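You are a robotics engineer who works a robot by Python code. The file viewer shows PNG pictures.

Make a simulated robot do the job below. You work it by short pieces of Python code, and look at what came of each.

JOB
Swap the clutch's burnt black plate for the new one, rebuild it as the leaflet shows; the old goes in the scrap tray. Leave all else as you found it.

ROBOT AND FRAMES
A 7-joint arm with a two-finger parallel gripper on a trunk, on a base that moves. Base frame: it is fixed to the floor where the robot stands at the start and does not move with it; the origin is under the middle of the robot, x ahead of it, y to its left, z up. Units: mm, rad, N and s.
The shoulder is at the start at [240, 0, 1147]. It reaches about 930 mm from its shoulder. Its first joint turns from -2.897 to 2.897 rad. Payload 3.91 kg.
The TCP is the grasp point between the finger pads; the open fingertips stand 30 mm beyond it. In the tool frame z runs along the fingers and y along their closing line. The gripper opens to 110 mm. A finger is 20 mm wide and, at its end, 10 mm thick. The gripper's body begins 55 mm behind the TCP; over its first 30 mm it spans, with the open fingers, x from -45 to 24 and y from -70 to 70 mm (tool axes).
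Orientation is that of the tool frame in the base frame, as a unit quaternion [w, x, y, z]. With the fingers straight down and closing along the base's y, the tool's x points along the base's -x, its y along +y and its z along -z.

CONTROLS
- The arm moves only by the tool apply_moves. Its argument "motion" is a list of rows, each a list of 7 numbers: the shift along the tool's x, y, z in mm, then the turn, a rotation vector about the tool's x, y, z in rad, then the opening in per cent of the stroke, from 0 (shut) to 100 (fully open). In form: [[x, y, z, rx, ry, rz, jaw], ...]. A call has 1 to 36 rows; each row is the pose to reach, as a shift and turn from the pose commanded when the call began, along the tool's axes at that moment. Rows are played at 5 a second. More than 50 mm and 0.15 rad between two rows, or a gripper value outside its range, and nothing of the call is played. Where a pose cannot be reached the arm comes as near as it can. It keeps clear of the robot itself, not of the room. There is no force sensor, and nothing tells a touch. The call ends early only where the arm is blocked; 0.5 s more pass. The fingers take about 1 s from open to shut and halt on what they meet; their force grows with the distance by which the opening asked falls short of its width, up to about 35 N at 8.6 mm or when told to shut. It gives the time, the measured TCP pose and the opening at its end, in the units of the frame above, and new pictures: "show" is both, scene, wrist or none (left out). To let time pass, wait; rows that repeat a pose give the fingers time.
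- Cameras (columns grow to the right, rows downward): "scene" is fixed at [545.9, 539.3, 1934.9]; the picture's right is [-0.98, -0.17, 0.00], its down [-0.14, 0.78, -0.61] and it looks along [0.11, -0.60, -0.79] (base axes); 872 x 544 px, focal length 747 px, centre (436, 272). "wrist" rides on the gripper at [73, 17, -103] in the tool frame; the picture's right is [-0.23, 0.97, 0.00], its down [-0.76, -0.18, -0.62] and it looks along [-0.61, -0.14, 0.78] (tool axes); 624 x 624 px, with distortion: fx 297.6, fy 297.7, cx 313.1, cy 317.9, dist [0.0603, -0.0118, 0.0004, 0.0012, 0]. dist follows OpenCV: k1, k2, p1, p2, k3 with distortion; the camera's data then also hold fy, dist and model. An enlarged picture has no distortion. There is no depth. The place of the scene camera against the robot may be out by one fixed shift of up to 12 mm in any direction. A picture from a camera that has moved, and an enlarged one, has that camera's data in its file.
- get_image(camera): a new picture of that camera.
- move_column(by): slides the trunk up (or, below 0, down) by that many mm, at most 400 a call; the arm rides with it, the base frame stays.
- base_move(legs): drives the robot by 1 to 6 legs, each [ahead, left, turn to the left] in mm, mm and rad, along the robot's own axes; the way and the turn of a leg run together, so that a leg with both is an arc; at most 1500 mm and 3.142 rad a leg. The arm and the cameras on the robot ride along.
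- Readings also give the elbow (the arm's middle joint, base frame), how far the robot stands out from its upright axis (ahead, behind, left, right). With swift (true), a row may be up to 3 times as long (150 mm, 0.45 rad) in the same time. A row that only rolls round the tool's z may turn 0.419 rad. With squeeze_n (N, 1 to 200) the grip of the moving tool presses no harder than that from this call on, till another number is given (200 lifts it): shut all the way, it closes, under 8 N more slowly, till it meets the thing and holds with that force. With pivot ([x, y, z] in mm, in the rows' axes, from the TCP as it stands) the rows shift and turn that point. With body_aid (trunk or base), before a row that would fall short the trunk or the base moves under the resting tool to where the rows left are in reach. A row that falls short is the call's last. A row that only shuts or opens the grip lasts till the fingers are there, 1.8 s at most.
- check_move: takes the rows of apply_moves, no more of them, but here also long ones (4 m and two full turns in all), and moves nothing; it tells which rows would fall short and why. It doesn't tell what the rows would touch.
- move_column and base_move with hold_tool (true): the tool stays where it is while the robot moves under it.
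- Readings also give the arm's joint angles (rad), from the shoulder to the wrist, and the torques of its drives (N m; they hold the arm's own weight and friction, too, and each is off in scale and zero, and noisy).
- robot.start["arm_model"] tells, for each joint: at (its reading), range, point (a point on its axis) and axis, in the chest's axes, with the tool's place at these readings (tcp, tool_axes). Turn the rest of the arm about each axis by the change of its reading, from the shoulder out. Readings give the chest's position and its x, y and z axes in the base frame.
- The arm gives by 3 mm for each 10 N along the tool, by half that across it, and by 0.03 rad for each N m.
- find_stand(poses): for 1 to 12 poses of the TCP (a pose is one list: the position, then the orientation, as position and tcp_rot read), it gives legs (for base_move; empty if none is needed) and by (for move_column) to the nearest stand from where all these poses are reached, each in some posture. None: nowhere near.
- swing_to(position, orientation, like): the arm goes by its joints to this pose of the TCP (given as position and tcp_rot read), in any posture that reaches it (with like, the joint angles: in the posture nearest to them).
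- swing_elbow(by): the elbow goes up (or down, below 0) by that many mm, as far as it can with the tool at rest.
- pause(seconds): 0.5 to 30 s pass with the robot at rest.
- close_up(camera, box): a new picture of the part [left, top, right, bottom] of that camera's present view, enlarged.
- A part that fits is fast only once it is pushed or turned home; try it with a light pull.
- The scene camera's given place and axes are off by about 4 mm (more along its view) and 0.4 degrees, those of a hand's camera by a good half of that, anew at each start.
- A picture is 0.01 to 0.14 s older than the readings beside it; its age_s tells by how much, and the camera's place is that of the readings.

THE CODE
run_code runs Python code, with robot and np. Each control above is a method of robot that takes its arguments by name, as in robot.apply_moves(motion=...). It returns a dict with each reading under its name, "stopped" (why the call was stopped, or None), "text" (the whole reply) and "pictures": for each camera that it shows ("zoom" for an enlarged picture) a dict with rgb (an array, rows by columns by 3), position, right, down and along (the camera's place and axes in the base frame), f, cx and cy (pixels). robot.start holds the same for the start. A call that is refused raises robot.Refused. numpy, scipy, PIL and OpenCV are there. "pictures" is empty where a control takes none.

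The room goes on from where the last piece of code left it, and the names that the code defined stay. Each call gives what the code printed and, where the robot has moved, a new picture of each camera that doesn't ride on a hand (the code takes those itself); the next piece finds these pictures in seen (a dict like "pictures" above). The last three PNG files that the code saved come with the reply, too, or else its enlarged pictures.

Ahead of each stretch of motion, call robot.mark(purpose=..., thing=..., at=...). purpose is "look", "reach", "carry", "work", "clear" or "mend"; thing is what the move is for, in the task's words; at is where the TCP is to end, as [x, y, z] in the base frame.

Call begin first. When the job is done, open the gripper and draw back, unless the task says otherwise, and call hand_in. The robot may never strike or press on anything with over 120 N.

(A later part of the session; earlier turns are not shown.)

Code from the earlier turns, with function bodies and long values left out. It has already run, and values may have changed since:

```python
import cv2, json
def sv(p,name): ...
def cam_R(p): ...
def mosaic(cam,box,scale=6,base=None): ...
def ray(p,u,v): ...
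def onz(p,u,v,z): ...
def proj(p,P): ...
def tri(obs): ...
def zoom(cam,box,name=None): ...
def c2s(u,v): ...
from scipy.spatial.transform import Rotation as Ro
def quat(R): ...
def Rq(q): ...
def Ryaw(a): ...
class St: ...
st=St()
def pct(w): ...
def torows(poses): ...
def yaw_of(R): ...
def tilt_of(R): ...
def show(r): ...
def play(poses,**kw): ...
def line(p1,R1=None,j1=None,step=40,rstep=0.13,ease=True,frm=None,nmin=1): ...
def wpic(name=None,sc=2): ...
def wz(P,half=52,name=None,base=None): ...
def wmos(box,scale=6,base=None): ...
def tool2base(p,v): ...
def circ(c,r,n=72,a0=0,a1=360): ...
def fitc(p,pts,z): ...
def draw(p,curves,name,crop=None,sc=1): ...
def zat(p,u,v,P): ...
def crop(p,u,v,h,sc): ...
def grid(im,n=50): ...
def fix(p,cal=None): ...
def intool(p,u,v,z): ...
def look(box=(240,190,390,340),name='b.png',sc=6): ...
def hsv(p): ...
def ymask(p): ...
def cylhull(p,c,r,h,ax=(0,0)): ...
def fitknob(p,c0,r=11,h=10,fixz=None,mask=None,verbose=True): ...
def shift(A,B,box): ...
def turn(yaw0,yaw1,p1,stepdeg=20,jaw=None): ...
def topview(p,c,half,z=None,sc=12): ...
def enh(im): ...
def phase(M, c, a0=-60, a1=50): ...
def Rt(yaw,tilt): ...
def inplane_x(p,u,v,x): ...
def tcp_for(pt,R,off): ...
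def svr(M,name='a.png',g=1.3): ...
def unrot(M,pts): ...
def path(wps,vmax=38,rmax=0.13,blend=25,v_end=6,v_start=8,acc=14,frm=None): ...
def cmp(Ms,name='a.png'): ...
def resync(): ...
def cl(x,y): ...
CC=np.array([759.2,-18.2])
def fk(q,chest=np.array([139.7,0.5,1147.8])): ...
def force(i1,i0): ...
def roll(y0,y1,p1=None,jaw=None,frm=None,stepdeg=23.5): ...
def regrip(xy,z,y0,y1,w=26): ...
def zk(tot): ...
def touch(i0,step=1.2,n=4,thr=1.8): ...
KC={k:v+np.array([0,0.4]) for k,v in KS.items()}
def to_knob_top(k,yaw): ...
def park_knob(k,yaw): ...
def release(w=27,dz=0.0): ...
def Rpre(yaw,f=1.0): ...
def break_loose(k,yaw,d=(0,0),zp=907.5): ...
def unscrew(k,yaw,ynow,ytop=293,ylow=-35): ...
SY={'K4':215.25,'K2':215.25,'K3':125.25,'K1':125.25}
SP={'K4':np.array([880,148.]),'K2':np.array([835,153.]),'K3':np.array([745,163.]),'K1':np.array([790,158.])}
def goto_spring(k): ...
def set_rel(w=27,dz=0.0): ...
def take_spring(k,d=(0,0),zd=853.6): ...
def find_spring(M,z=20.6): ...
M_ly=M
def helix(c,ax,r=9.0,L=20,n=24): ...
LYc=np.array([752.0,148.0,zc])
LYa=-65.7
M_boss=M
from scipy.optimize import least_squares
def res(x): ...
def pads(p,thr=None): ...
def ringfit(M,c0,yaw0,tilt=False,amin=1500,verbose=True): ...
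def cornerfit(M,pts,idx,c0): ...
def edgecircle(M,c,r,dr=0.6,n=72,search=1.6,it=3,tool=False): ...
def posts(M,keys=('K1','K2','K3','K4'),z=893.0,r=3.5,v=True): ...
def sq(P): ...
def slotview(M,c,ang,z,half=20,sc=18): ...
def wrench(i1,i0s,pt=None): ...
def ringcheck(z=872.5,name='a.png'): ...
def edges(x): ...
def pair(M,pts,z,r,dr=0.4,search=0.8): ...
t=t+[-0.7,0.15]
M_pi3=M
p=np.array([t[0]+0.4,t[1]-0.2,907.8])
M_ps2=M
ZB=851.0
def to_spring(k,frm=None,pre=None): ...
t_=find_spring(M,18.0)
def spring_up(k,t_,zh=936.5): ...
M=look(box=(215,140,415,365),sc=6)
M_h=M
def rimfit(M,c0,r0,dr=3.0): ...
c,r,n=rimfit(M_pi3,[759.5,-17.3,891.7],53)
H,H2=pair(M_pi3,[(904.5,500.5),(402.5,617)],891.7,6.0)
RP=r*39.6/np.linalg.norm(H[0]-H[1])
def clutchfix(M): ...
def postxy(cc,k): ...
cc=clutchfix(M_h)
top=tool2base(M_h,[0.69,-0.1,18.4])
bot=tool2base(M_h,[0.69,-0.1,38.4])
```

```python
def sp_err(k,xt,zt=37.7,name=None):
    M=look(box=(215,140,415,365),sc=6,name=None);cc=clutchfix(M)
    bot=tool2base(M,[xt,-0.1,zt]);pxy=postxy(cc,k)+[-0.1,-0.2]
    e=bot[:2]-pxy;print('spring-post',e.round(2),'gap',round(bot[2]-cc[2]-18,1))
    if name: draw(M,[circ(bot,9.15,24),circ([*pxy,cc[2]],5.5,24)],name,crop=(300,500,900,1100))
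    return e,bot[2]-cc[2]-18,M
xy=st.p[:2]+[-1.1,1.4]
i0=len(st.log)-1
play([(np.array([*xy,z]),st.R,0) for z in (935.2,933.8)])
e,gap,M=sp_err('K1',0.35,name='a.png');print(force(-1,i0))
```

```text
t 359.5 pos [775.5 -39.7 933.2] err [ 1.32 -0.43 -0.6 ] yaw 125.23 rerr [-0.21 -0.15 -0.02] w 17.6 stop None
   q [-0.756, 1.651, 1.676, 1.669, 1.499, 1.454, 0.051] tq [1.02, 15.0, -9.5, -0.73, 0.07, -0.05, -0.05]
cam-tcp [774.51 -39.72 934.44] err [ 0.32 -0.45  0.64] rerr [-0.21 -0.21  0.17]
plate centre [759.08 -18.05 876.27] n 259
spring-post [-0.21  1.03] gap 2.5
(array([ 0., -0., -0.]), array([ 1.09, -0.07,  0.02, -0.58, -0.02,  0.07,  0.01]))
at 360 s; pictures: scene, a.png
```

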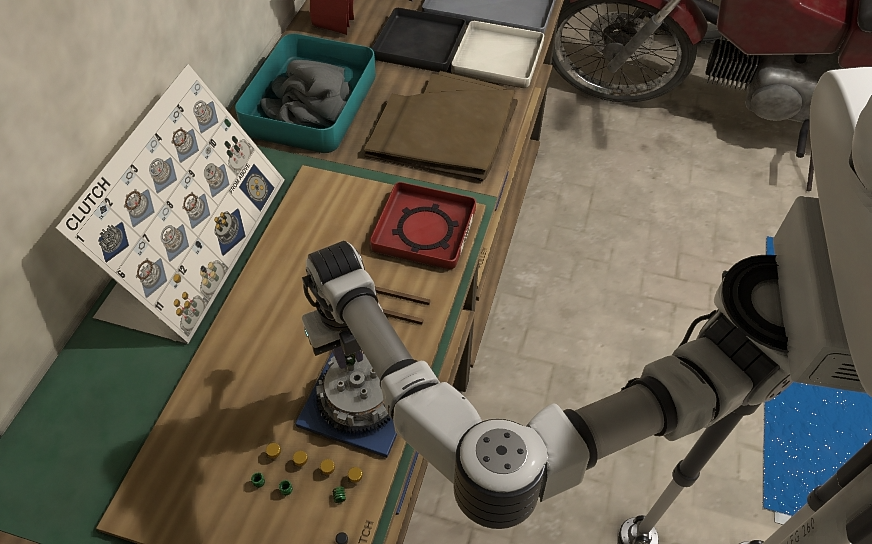

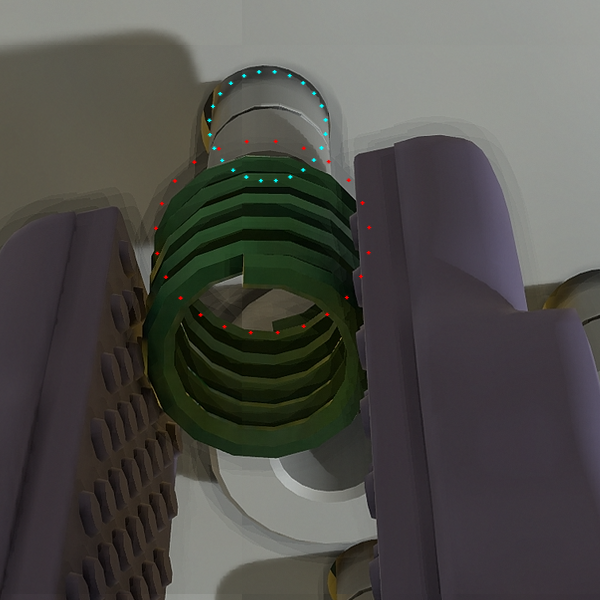

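```python
xy=xy+[0.1,-0.6]
play([(np.array([*xy,z]),st.R,0) for z in (932.3,930.3,928,925.5)])
F=force(-1,i0)[0];print(F)
e,gap,M=sp_err('K1',0.35,name='a.png')
```

```text
t 360.8 pos [773.5 -41.  924.8] err [-0.78 -1.13 -0.7 ] yaw 125.23 rerr [-0.16 -0.31 -0.02] w 17.6 stop None
   q [-0.756, 1.641, 1.688, 1.672, 1.513, 1.442, 0.047] tq [0.76, 14.85, -9.26, -0.76, -0.04, 0.29, -0.02]
[-1.2  0.8  0.2]
cam-tcp [774.04 -39.67 924.22] err [-0.24  0.21 -1.28] rerr [-0.27 -0.33  0.06]
plate centre [759.46 -17.77 874.93] n 253
spring-post [-0.98  0.77] gap -6.4
at 361 s; pictures: scene, a.png
```

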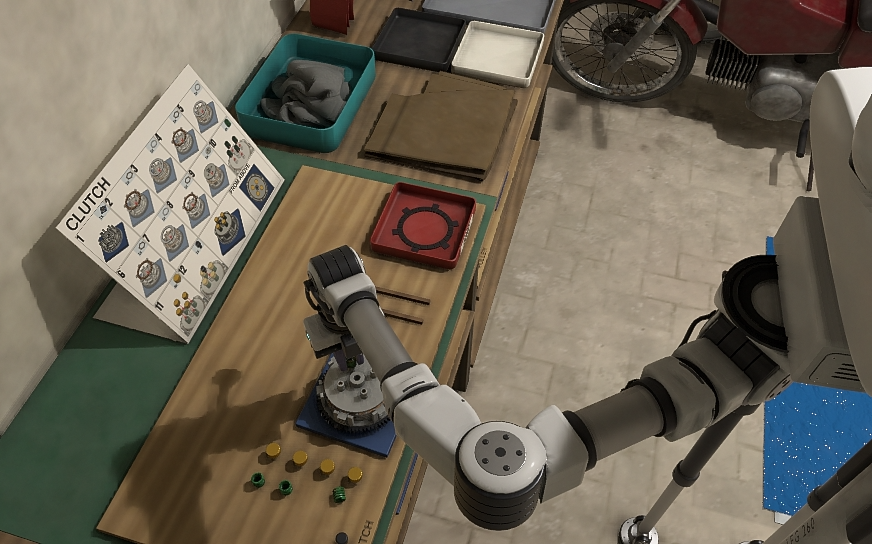

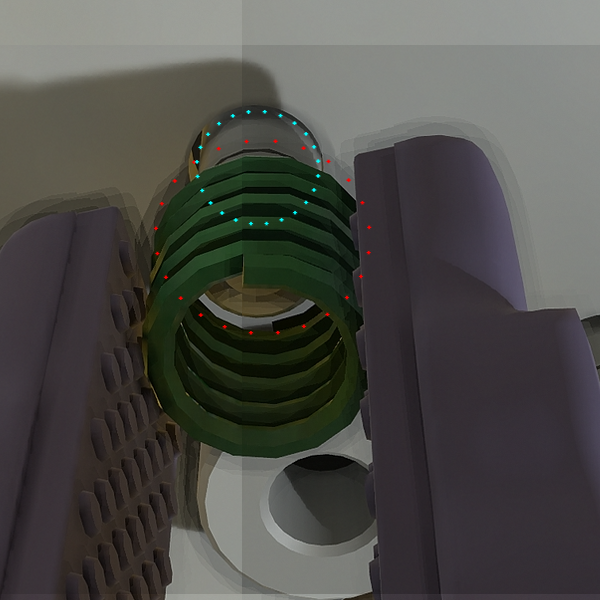

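```python
xy=xy+[0.7,-0.6]
play([(np.array([*xy,z]),st.R,0) for z in (921.5,917.5,914.6,912.8)])
F=force(-1,i0)[0];print(F)
robot.mark(purpose='clear',thing='spring of the clutch',at=[*map(float,xy),945])
play([(np.array([*xy,913.4]),st.R,pct(27))])
M=look(name='a.png');find_spring(M,18.4)
print(M['tcp'])
```

```text
t 361.9 pos [773.8 -41.2 911.6] err [-1.18 -0.73 -1.2 ] yaw 125.23 rerr [-0.21 -0.15 -0.02] w 17.6 stop None
   q [-0.75, 1.627, 1.705, 1.667, 1.529, 1.428, 0.045] tq [0.33, 14.94, -9.47, 0.13, -0.02, -0.12, -0.05]
[-0.4 -0.4 -0.1]
t 362.7 pos [773.8 -41.2 911.6] err [-1.18 -0.73 -1.8 ] yaw 125.23 rerr [-0.21 -0.15 -0.02] w 26.6 stop None
   q [-0.75, 1.627, 1.705, 1.667, 1.529, 1.428, 0.045] tq [0.63, 15.29, -9.64, -0.25, 0.03, -0.02, -0.02]
cam-tcp [774.35 -41.1  912.05] err [-0.63 -0.62 -1.35] rerr [-0.27 -0.26  0.12]
spring px 410.0 554 w 228 tool [ 0.88  0.08 18.4 ]
[774.35221033 -41.09674973 912.04770049]
at 363 s; pictures: scene, a.png
```

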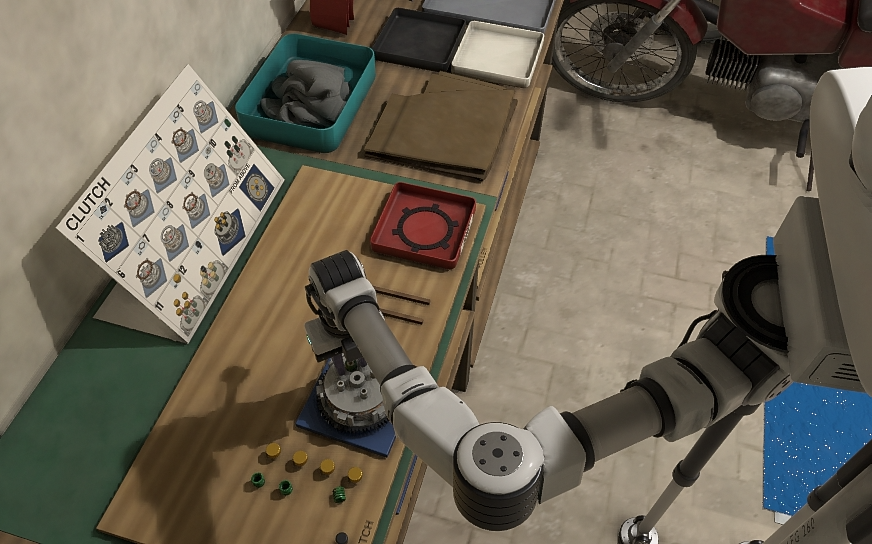

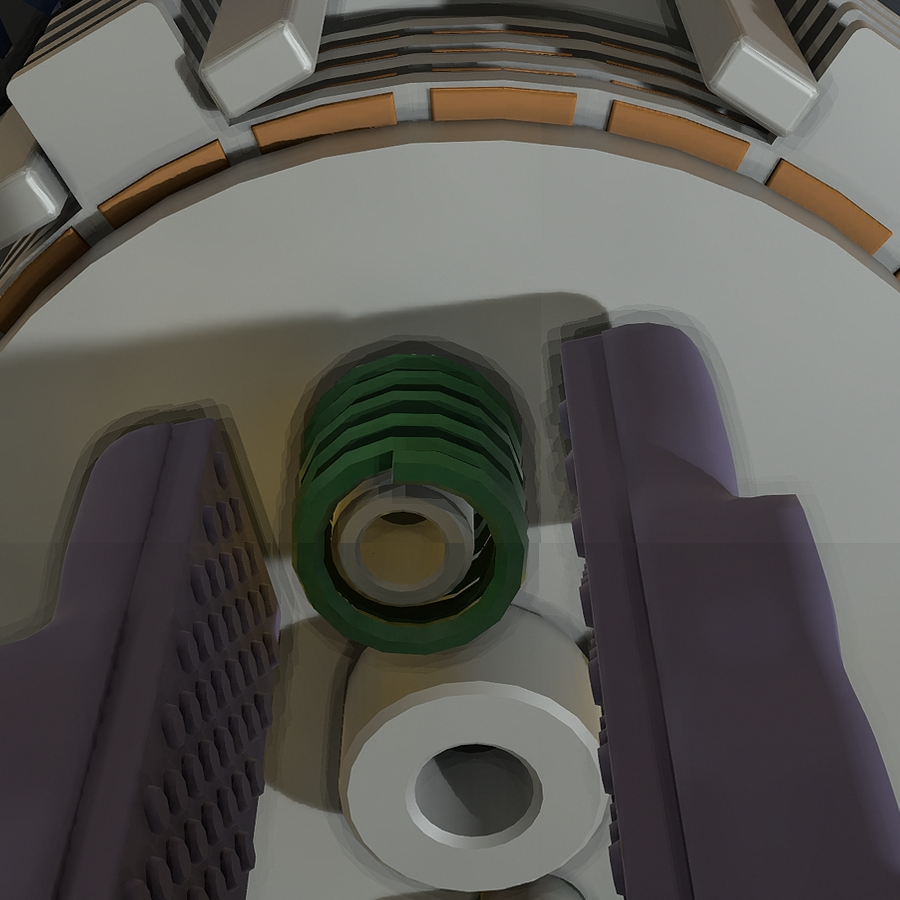

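```python
SP['K4']=np.array([880.,147.]);SP['K2']=np.array([834.3,152.2])
to_spring('K4')
M=look(name='b.png');t_=find_spring(M,17.7)
assert abs(t_[0])<4 and abs(t_[1])<3.2
A=spring_up('K4',t_);ta=find_spring(A,17.7)
e,gap,M=sp_err('K4',ta[0]-0.75,name='a.png')
```

```text
t 366.7 pos [882.2 147.9 850.5] err [ 2.2  0.9 -0.5] yaw -144.98 rerr [-0.25  0.04 -0.23] w 26.6 stop None
   q [-0.721, 1.531, 1.796, 1.002, 1.478, 1.358, -0.888] tq [0.33, 20.22, -7.36, -0.38, 0.12, -0.09, -0.09]
cam-tcp [881.76 148.78 852.  ] err [1.76 1.78 1.  ] rerr [-0.28  0.13 -0.13]
spring px 408.5 574 w 219 tool [-0.42 -0.35 17.7 ]
t 368.0 pos [882.2 147.8 850.8] err [ 2.2  0.8 -0.2] yaw -144.98 rerr [-0.22 -0.07 -0.23] w 16.4 stop None
   q [-0.721, 1.531, 1.796, 1.004, 1.478, 1.358, -0.89] tq [0.78, 20.01, -7.56, -0.83, 0.03, 0.02, -0.04]
cam-tcp [881.74 148.72 852.23] err [1.74 1.72 1.23] rerr [-0.25  0.09 -0.13]
spring px 406.0 575 w 206 tool [-0.89 -0.68 18.4 ]
t 370.6 pos [782.7  -2.9 935.1] err [ 0.29 -1.26 -1.4 ] yaw -144.98 rerr [-0.22 -0.07 -0.23] w 16.4 stop None
   q [-0.806, 1.716, 1.724, 1.642, 1.433, 1.405, -1.428] tq [0.44, 15.65, -9.25, -0.72, 0.12, -0.05, -0.07]
spring px 406.0 575 w 206 tool [-0.46 -0.56 17.7 ]
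cam-tcp [782.68  -1.46 933.71] err [ 0.27  0.18 -2.79] rerr [-0.34  0.04 -0.03]
plate centre [759.68 -18.04 874.27] n 218
spring-post [-0.84 -0.21] gap 3.7
at 371 s; pictures: scene, b.png, a.png
```

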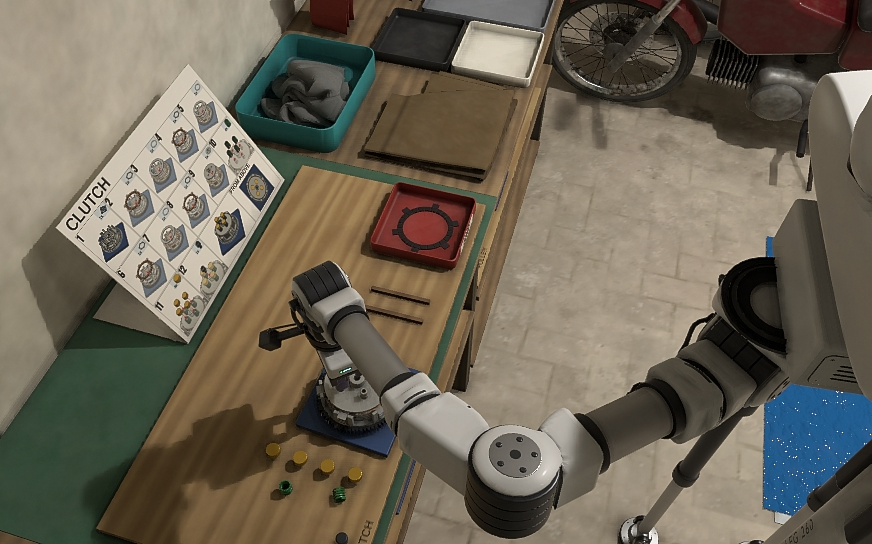

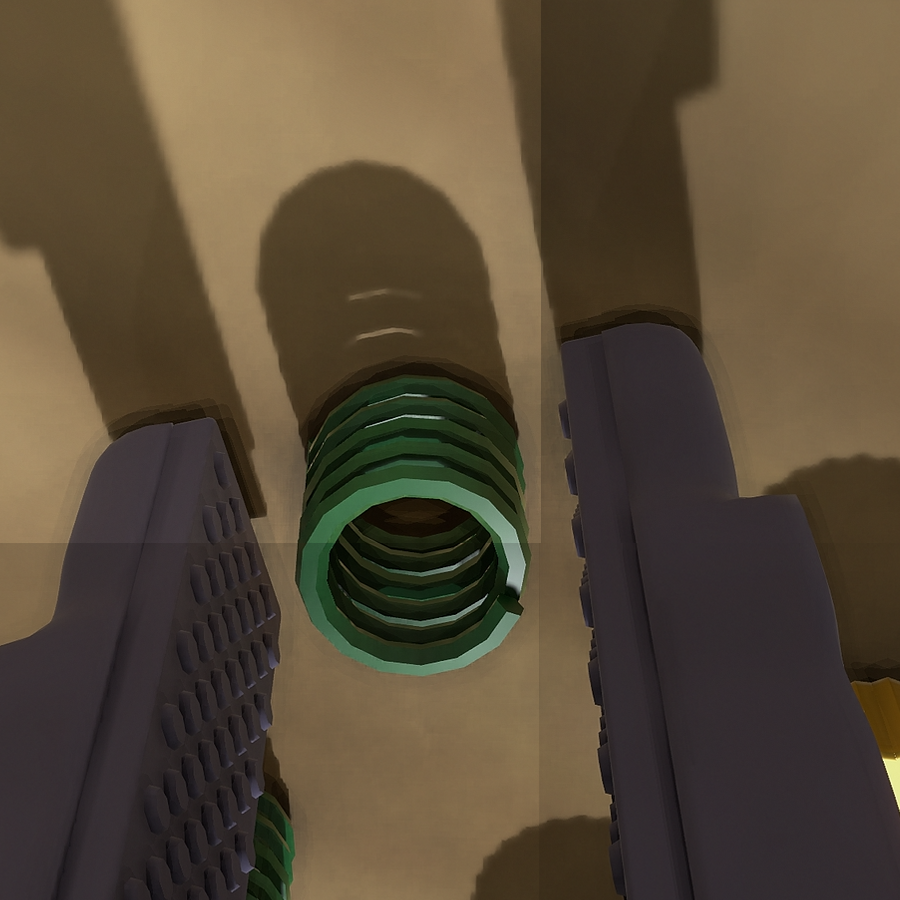

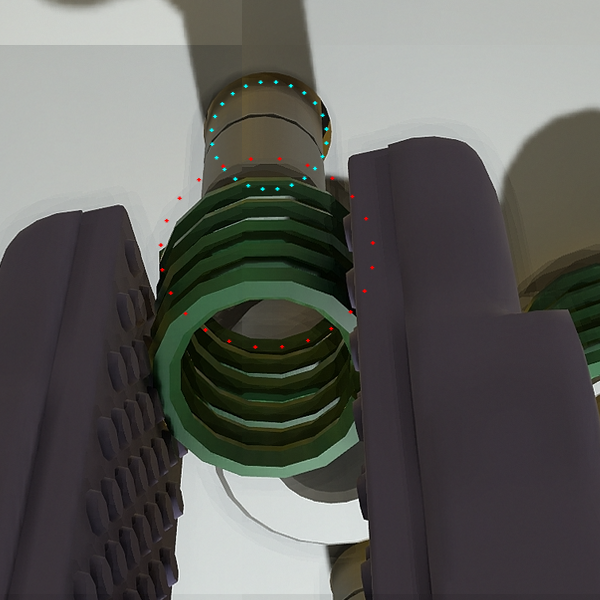

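```python
def spring_down(k,d,gap,xt):
    xy=st.p[:2]+np.array(d);z0=st.p[2]-gap   # commanded height at which the foot meets the post top
    i0=len(st.log)-1
    play([(np.array([*xy,z0+z]),st.R,0) for z in (1.8,0.2,-1.8,-4.2,-7)])
    F=force(-1,i0)[0];print(F)
    e,g_,M=sp_err(k,xt,name='c.png')
    assert F[2]>-3 and g_<-5
    xy=xy-np.clip(e*0.6,-0.8,0.8);z1=st.p[2]-(18+g_)-1.0
    play([(np.array([*xy,z1+z]),st.R,0) for z in (8,4.4,1.7,0)])
    print(force(-1,i0)[0])
    robot.mark(purpose='clear',thing='spring of the clutch',at=[*map(float,xy),945])
    play([(np.array([*xy,z1+0.4]),st.R,pct(27))])
    M=look(name='a.png');find_spring(M,18.4)
spring_down('K4',(0.5,0.3),gap,ta[0]-0.75)
```

```text
t 372.0 pos [782.1  -3.  925.4] err [-0.81 -1.66 -0.35] yaw -144.98 rerr [-0.22 -0.07 -0.23] w 16.3 stop None
   q [-0.805, 1.703, 1.738, 1.642, 1.445, 1.393, -1.428] tq [0.66, 15.13, -9.5, -0.96, -0.02, -0.06, 0.0]
[-0.2 -0.4  0. ]
cam-tcp [781.05  -1.   924.09] err [-1.86  0.34 -1.67] rerr [-0.27 -0.12 -0.05]
plate centre [758.16 -17.62 874.57] n 204
spring-post [-0.85 -0.14] gap -6.2
t 373.0 pos [783.8  -1.2 918.9] err [0.38 0.05 5.96] yaw -144.83 rerr [-0.29 -0.21 -0.08] w 16.4 stop None
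   q [-0.799, 1.693, 1.749, 1.632, 1.456, 1.384, -1.422] tq [1.26, 9.89, -3.79, -0.48, 0.15, -0.34, -0.02]
[  1.1  -0.8 -15.1]
t 373.9 pos [7.829e+02 1.000e-01 9.128e+02] err [-0.52  1.35 -0.54] yaw -144.83 rerr [-0.18 -0.18 -0.08] w 26.7 stop None
   q [-0.801, 1.688, 1.756, 1.637, 1.463, 1.375, -1.426] tq [0.28, 16.06, -9.42, -0.42, 0.13, -0.05, -0.08]
cam-tcp [783.45  -1.85 911.8 ] err [ 0.03 -0.6  -1.54] rerr [-0.25 -0.1   0.02]
spring px 419.5 578 w 225 tool [-1.4   0.28 18.4 ]
at 374 s; pictures: scene, c.png, a.png
```

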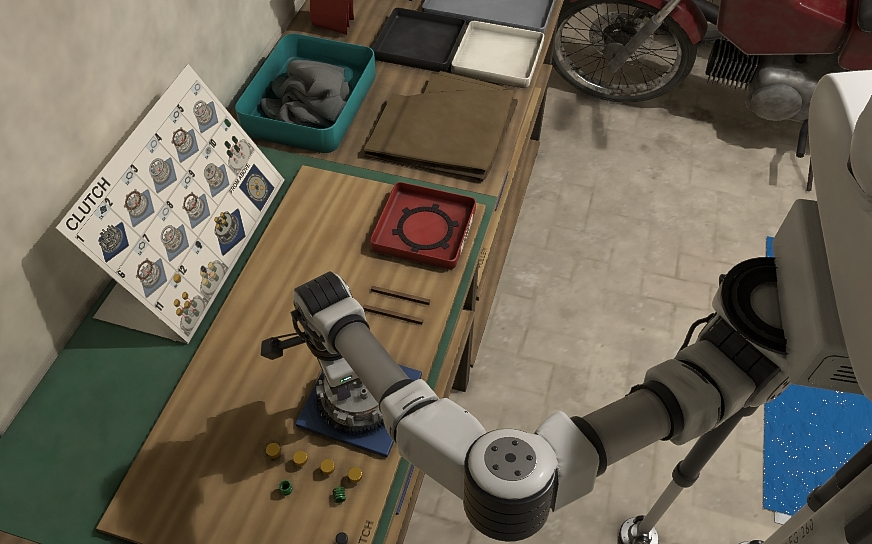

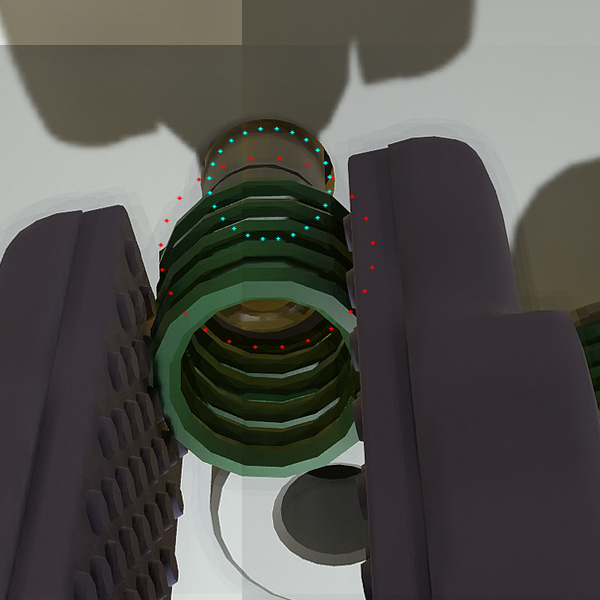

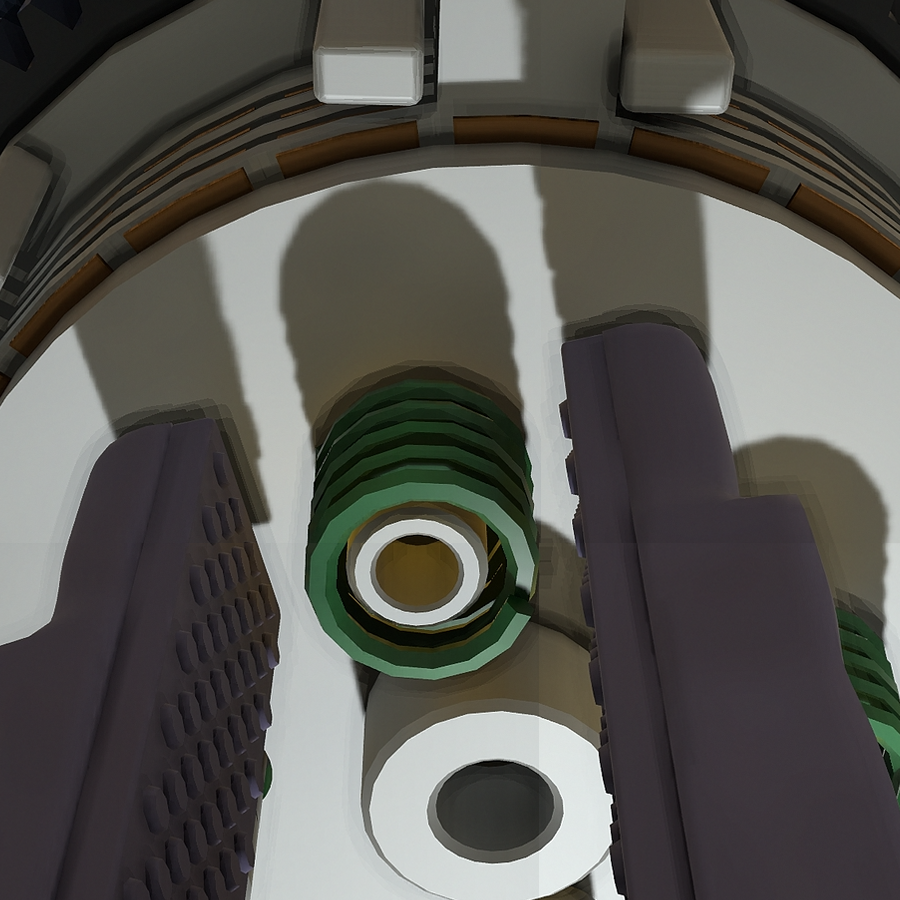

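```python
to_spring('K2')
M=look(name='b.png');t_=find_spring(M,17.7)
assert abs(t_[0])<4 and abs(t_[1])<3.2
A=spring_up('K2',t_);ta=find_spring(A,17.7)
e,gap,M=sp_err('K2',ta[0]-0.3,name='a.png');sv(M,'c.png');M_h2=M
```

```text
t 376.4 pos [833.6 151.8 850.2] err [-0.7 -0.4 -0.8] yaw -144.83 rerr [-0.18 -0.18 -0.08] w 26.7 stop None
   q [-0.878, 1.574, 1.822, 1.283, 1.492, 1.326, -1.007] tq [0.8, 18.2, -8.61, -0.36, 0.08, -0.09, -0.09]
cam-tcp [834.03 151.87 849.32] err [-0.27 -0.33 -1.68] rerr [-0.26 -0.09 -0.18]
spring px 408.0 554 w 212 tool [ 1.34  0.04 17.7 ]
t 377.5 pos [833.9 151.3 850.2] err [-0.4 -0.9 -0.8] yaw -144.83 rerr [-0.18 -0.18 -0.08] w 16.7 stop None
   q [-0.876, 1.574, 1.822, 1.283, 1.492, 1.326, -1.009] tq [0.55, 18.23, -8.71, -0.41, 0.06, 0.0, -0.02]
cam-tcp [834.25 151.41 849.39] err [-0.05 -0.79 -1.61] rerr [-0.24 -0.1  -0.18]
spring px 398.0 552 w 212 tool [ 1.27 -0.78 18.4 ]
t 380.3 pos [732.8 -34.5 935.2] err [-2.81 -0.03 -1.3 ] yaw -144.83 rerr [-0.18 -0.18 -0.08] w 16.4 stop None
   q [-0.834, 1.731, 1.716, 1.833, 1.45, 1.386, -1.588] tq [0.45, 14.0, -9.32, -0.88, 0.11, -0.07, -0.07]
spring px 398.0 552 w 212 tool [ 1.68 -0.66 17.7 ]
cam-tcp [733.2  -36.05 936.42] err [-2.41 -1.58 -0.08] rerr [-0.1  -0.1  -0.08]
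plate centre [758.95 -19.83 875.76] n 114
spring-post [-1.64  0.95] gap 5.0
at 380 s; pictures: scene, b.png, a.png, c.png
```

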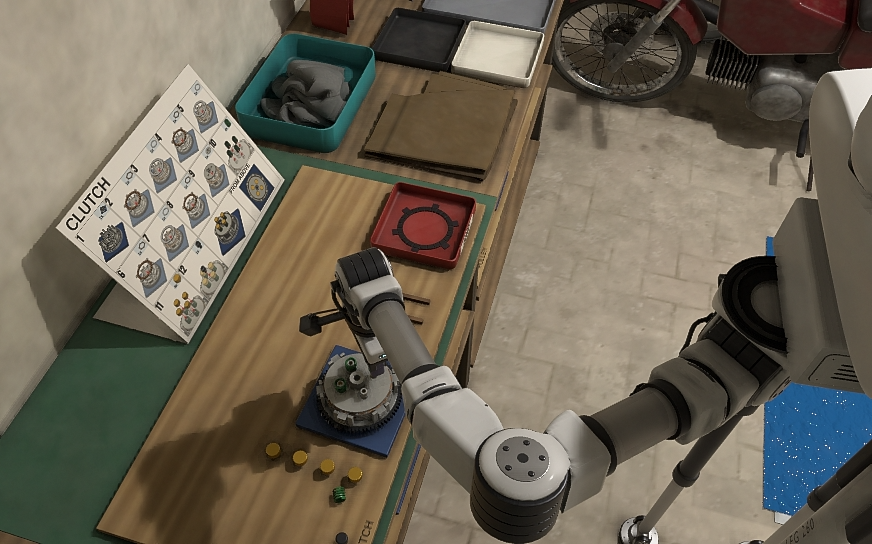

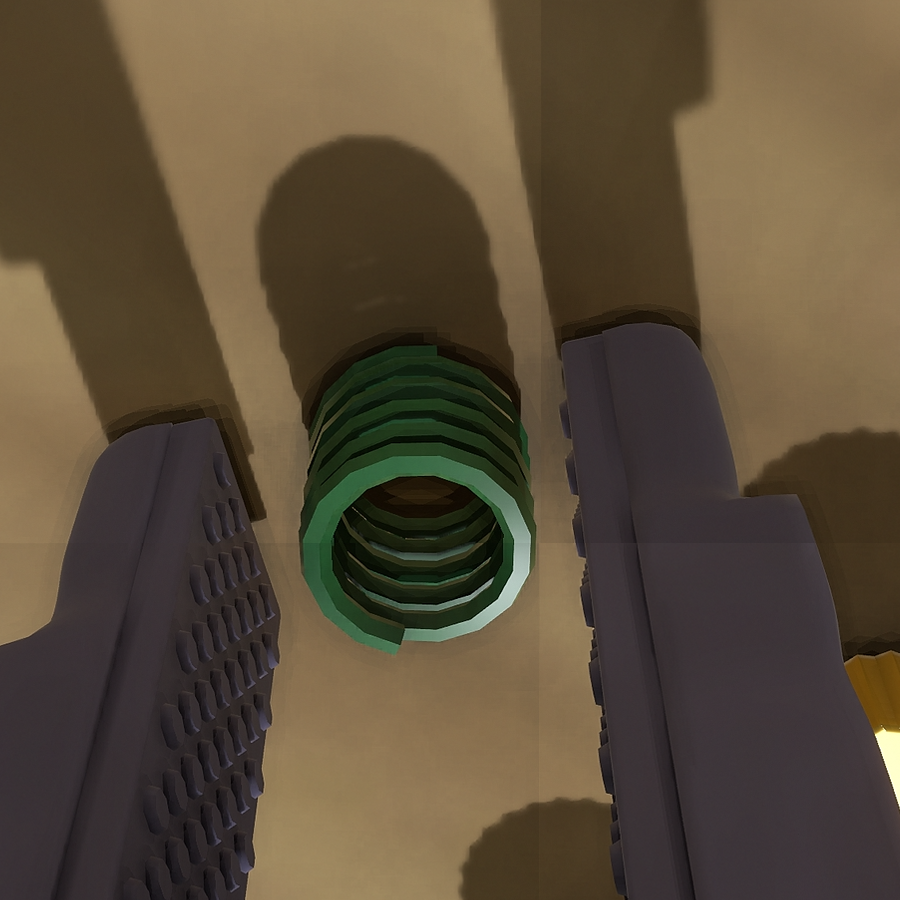

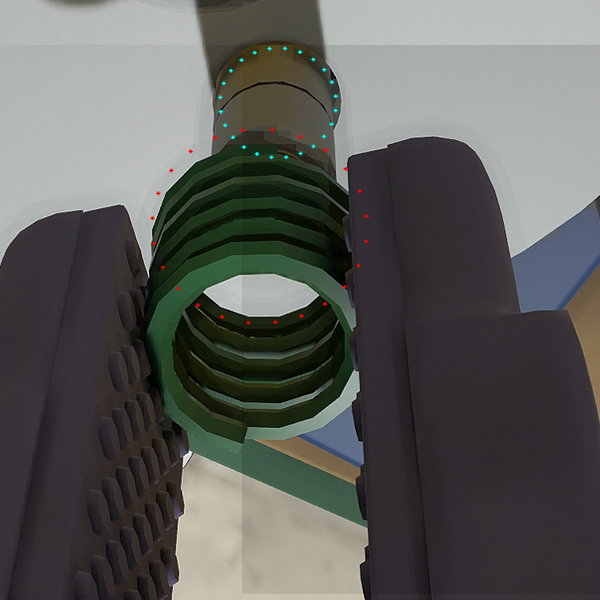

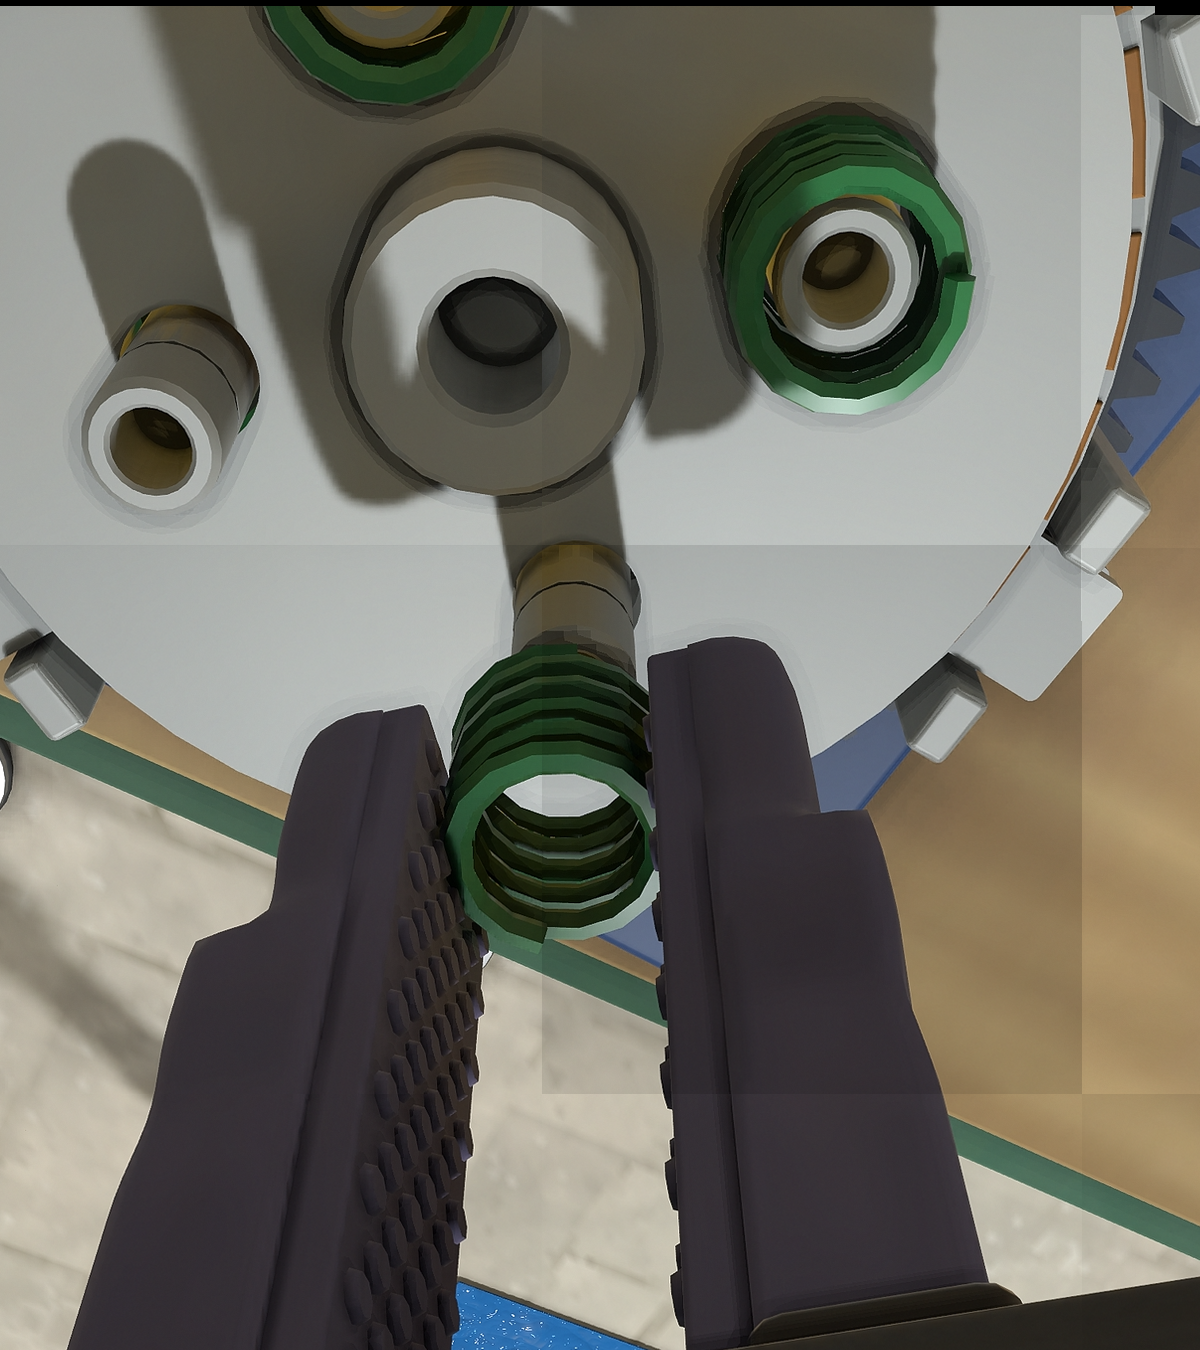

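```python
xy=st.p[:2]+[1.1,-0.6]
play([(np.array([*xy,z]),st.R,0) for z in (934.8,933.0)])
e,gap,M=sp_err('K2',ta[0]-0.4,name='a.png')
```

```text
t 381.0 pos [736.8 -34.  931.4] err [ 0.09  1.07 -1.6 ] yaw -144.83 rerr [-0.18 -0.18 -0.08] w 16.4 stop None
   q [-0.827, 1.728, 1.723, 1.824, 1.456, 1.382, -1.585] tq [0.43, 13.88, -9.13, -0.74, 0.12, -0.09, -0.03]
cam-tcp [735.4 -34.9 931.6] err [-1.31  0.17 -1.4 ] rerr [-0.2  -0.17 -0.12]
plate centre [758.91 -18.31 874.06] n 112
spring-post [0.56 0.46] gap 1.8
at 381 s; pictures: scene, a.png
```

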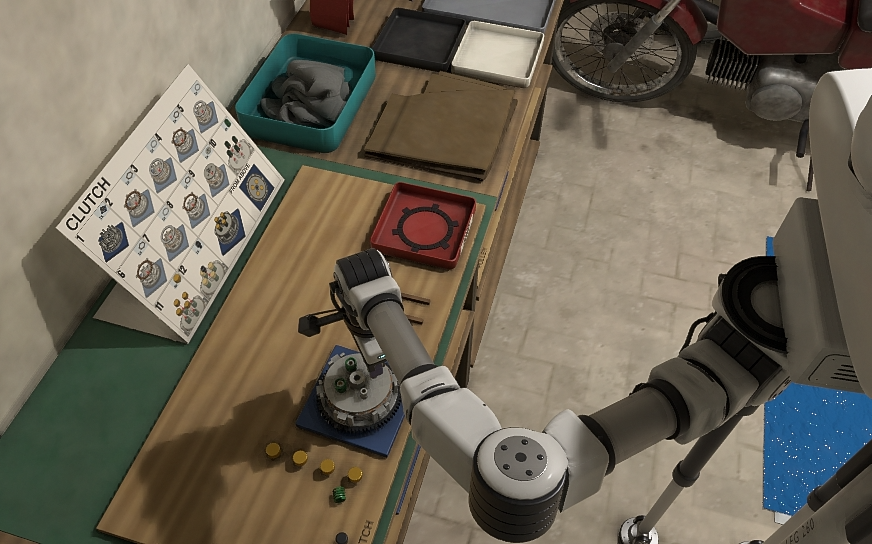

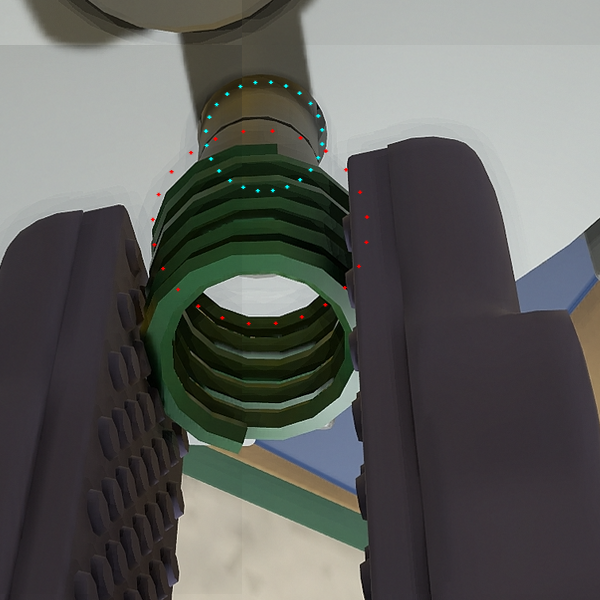

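```python
def spring_down(k,d,gap,xt):
    xy=st.p[:2]+np.array(d);z0=st.p[2]-gap
    i0=len(st.log)-1
    play([(np.array([*xy,z0+z]),st.R,0) for z in (0.3,-1.8,-4.4,-7.5,-10.5,-13.2)])
    F=force(-1,i0)[0];print(F)
    e,g_,M=sp_err(k,xt,name='c.png')
    assert g_<-8
    z1=st.p[2]-(18+g_)-0.6
    if F[2]>-3:
        play([(np.array([*xy,z1+z]),st.R,0) for z in (2,0)])
        print(force(-1,i0)[0])
    robot.mark(purpose='clear',thing='spring of the clutch',at=[*map(float,xy),945])
    play([(st.p.copy(),st.R,pct(27))])
    M=look(name='a.png');find_spring(M,18.4)
spring_down('K2',(-0.3,-0.2),gap,ta[0]-0.4)
```

```text
t 382.5 pos [735.4 -35.1 916.9] err [-1.01  0.17 -1.06] yaw -144.83 rerr [-0.18 -0.18 -0.08] w 16.4 stop None
   q [-0.822, 1.709, 1.745, 1.822, 1.478, 1.365, -1.59] tq [1.05, 14.33, -9.31, -0.54, 0.08, -0.04, -0.07]
[-0.3 -0.1  0.9]
cam-tcp [735.5  -36.07 917.49] err [-0.91 -0.8  -0.48] rerr [-0.17 -0.08 -0.  ]
plate centre [759.18 -18.75 874.74] n 106
spring-post [ 0.33 -0.25] gap -13.0
t 383.2 pos [735.3 -34.5 912.1] err [-1.11  0.77 -0.22] yaw -144.98 rerr [-0.18 -0.18 -0.23] w 16.4 stop None
   q [-0.82, 1.703, 1.754, 1.82, 1.487, 1.358, -1.59] tq [0.55, 13.74, -9.13, -0.78, 0.14, -0.08, -0.05]
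[ 0.1  0.  -0.2]
t 384.0 pos [735.3 -34.4 912. ] err [-1.11  0.87 -0.32] yaw -144.83 rerr [-0.18 -0.18 -0.08] w 26.7 stop None
   q [-0.82, 1.703, 1.754, 1.82, 1.487, 1.358, -1.59] tq [0.53, 14.4, -9.16, -0.71, 0.09, -0.01, -0.04]
cam-tcp [735.32 -35.6  912.36] err [-1.09 -0.33  0.04] rerr [-0.13 -0.09 -0.18]
spring px 409.5 551 w 233 tool [ 1.15  0.1  18.4 ]
at 384 s; pictures: scene, c.png, a.png
```

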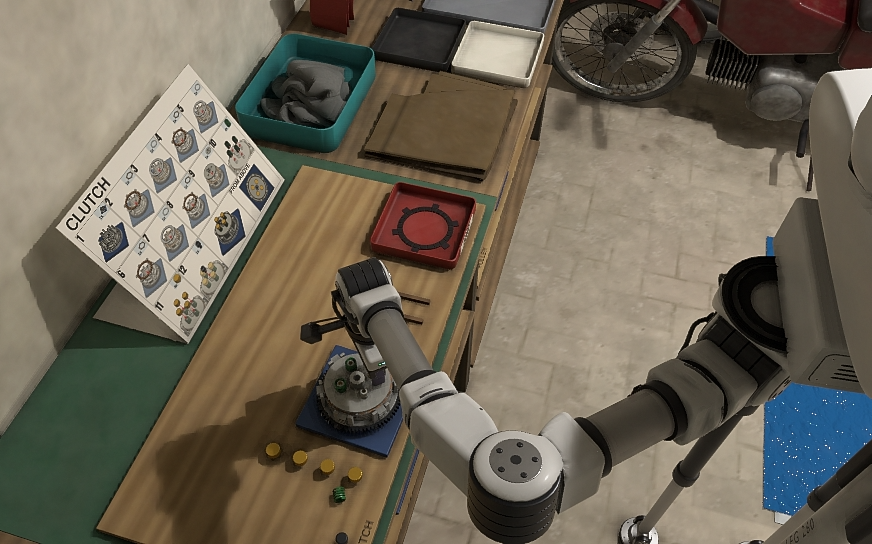

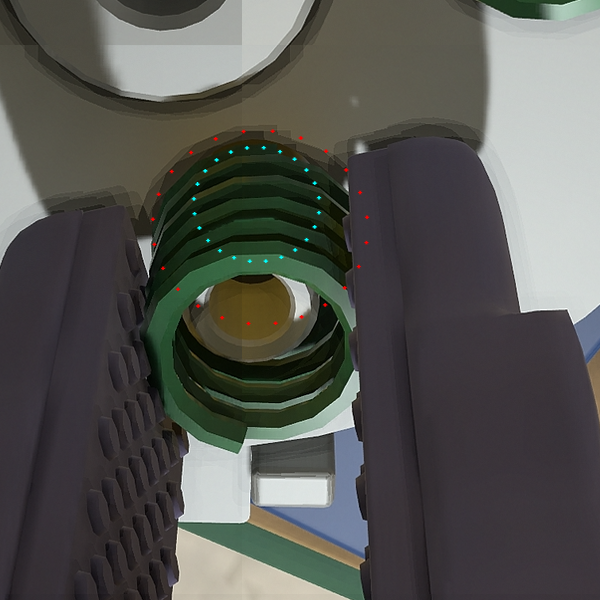

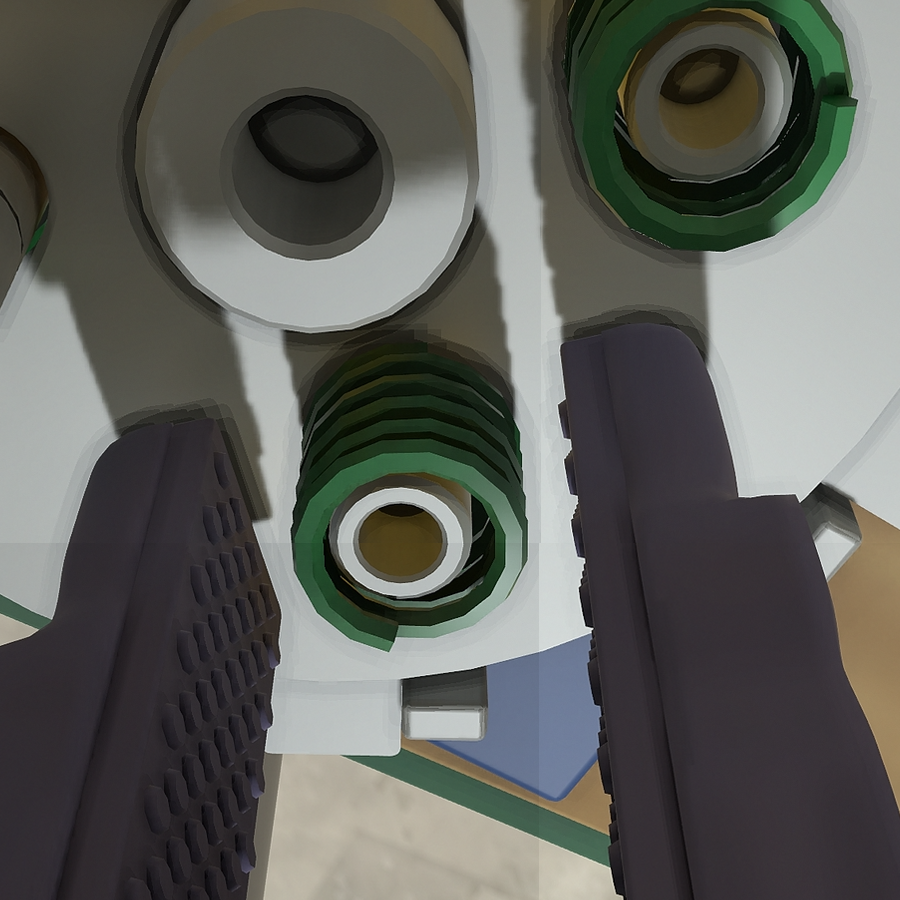

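```python
Zs=zoom('scene',[290,440,390,544],'a.png')
ck,_=edgecircle(M_ly,[735,115,831.6],10.7,dr=0.5,search=3);print('knob K2',ck)
ax=np.array([np.cos(np.radians(LYa)),np.sin(np.radians(LYa)),0])
RL=Rt(294.3,45);print(RL.round(2))
C1=np.array([LYc[0],LYc[1],815.6])-5*ax
LG=tcp_for(C1,RL,[10,0,30]);print(LG, 'cam',LG+RL@np.array([73,17,-103]))
sp_t=RL.T@(LYc-LG);ax_t=RL.T@ax;print(sp_t,ax_t)
RU=Rt(125.25,-45);print('axis after',RU@ax_t)
pre=LG-RL[:,2]*22
p0=st.p.copy()
ps=[(p0+[0,0,6],st.R,st.jaw),(p0+[0,0,17],st.R,st.jaw)]
ps+=path([([p0[0],p0[1],960],),([735,120,950],Rt(275,30),pct(26)),(LG-RL[:,2]*60+[0,0,10],RL),(pre,)],frm=ps[-1],vmax=44,rmax=0.145,blend=22,v_start=14,v_end=4)
print(len(ps));print([q_[0].round().tolist() for q_ in ps])
print(robot.check_move(motion=torows(ps+[(LG,RL,pct(26))]))['text'])
PU=np.array([*KC['K3'],893+4+10])-RU@sp_t;print(PU)
ps2=[(LG,RL,0),(LG+[0,0,100],RL,0),(LG+[0,0,110],RL@Ro.from_euler('z',90,degrees=True).as_matrix(),0),(PU+[0,0,30],RU,0),(PU,RU,0),(PU-[0,0,20],RU,0)]
print(robot.check_move(motion=torows(ps+ps2))['text'])
```

```text
knob K2 [734.02895775 114.22630671 831.6       ]
[[-0.29  0.91  0.29]
 [ 0.64  0.41 -0.64]
 [-0.71  0.   -0.71]]
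[744.12273634 165.44620513 843.88427125] cam [708.40330358 285.86681019 865.09747468]
[ 1.72685066e+00 -3.23138724e-14  2.87979185e+01] [-7.07106781e-01 -1.46166471e-16  7.07106781e-01]
axis after [ 1.96989991e-16 -5.74441323e-17 -1.00000000e+00]
17
[[736.0, -35.0, 918.0], [736.0, -35.0, 929.0], [736.0, -35.0, 950.0], [736.0, -23.0, 959.0], [736.0, -7.0, 958.0], [736.0, 12.0, 957.0], [736.0, 31.0, 956.0], [736.0, 50.0, 954.0], [735.0, 70.0, 953.0], [735.0, 89.0, 952.0], [735.0, 106.0, 951.0], [734.0, 129.0, 944.0], [731.0, 159.0, 925.0], [728.0, 187.0, 907.0], [729.0, 197.0, 889.0], [735.0, 185.0, 868.0], [738.0, 180.0, 859.0]]
every row is in reach
[730.58185188  22.69374298 926.14213562]
every row is in reach
at 384 s; pictures: scene, a.png
```

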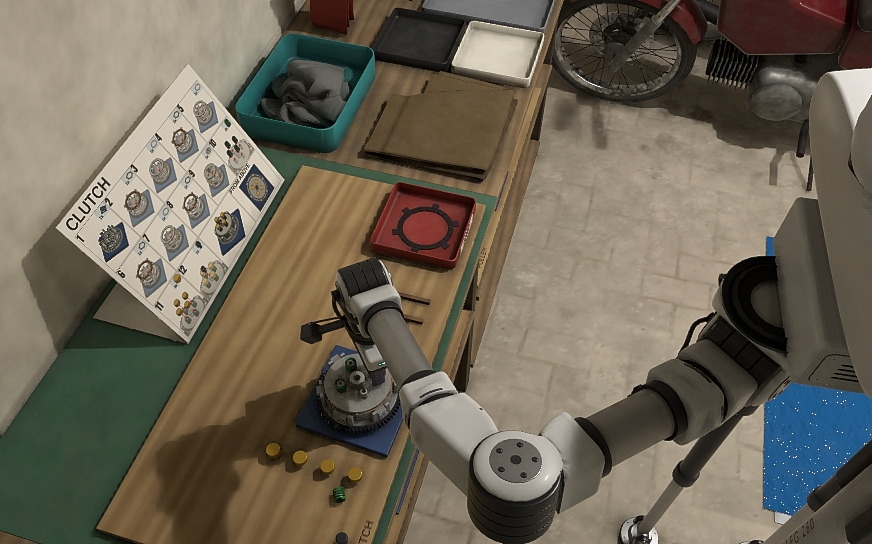

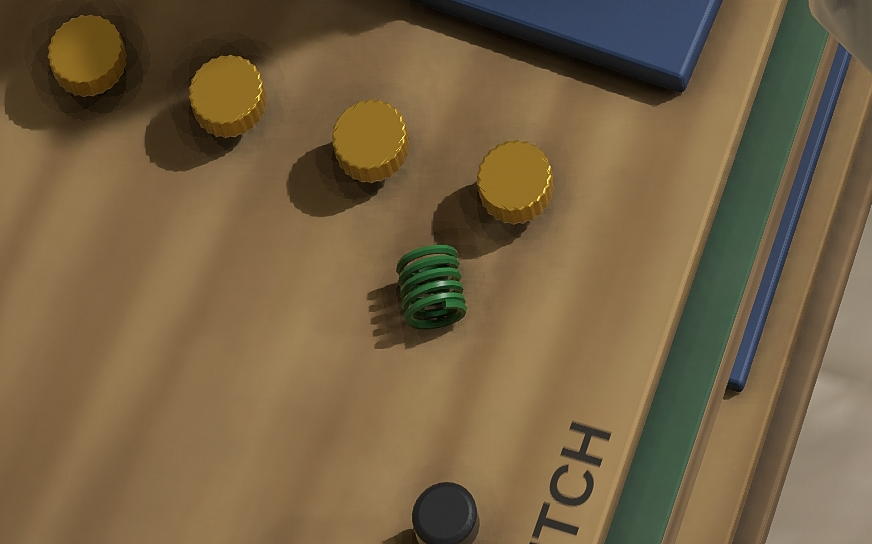

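```python
o=np.array([734.0,114.2,831.6])-onz(Zs,515,175,831.6);print((onz(Zs,432,287,822.3)+o).round(1),(onz(Zs,445,511,838)+o).round(1))
robot.mark(purpose='mend',thing='spring of the clutch',at=[*map(float,LG)])
pre=LG-RL[:,2]*20
ps=[(p0+[0,0,6],st.R,st.jaw),(p0+[0,0,17],st.R,st.jaw)]
ps+=path([([p0[0],p0[1],960],),([735,115,948],Rt(278,33),pct(26)),(LG-RL[:,2]*48+[0,0,10],RL),(pre,)],frm=ps[-1],vmax=44,rmax=0.145,blend=20,v_start=14,v_end=4)
play(ps)
M=look(box=(215,165,415,365),sc=6);M_l1=M
draw(M,helix(LYc,ax,n=36),'a.png')
```

```text
[751.4 148.1 822.3] [728.7 215.3 838. ]
t 387.9 pos [738.2 177.1 859.2] err [-0.1  -1.24  1.17] yaw -65.71 rerr [-0.22 -0.05 -0.01] w 26.7 stop None
   q [-1.435, 1.319, 1.695, 1.583, 1.094, 1.068, -1.939] tq [0.44, 14.81, -9.32, 2.44, -0.51, -0.37, -0.06]
cam-tcp [739.39 176.47 858.21] err [ 1.09 -1.86  0.18] rerr [-0.27 -0.04  0.11]
at 388 s; pictures: scene, b.png, a.png
```

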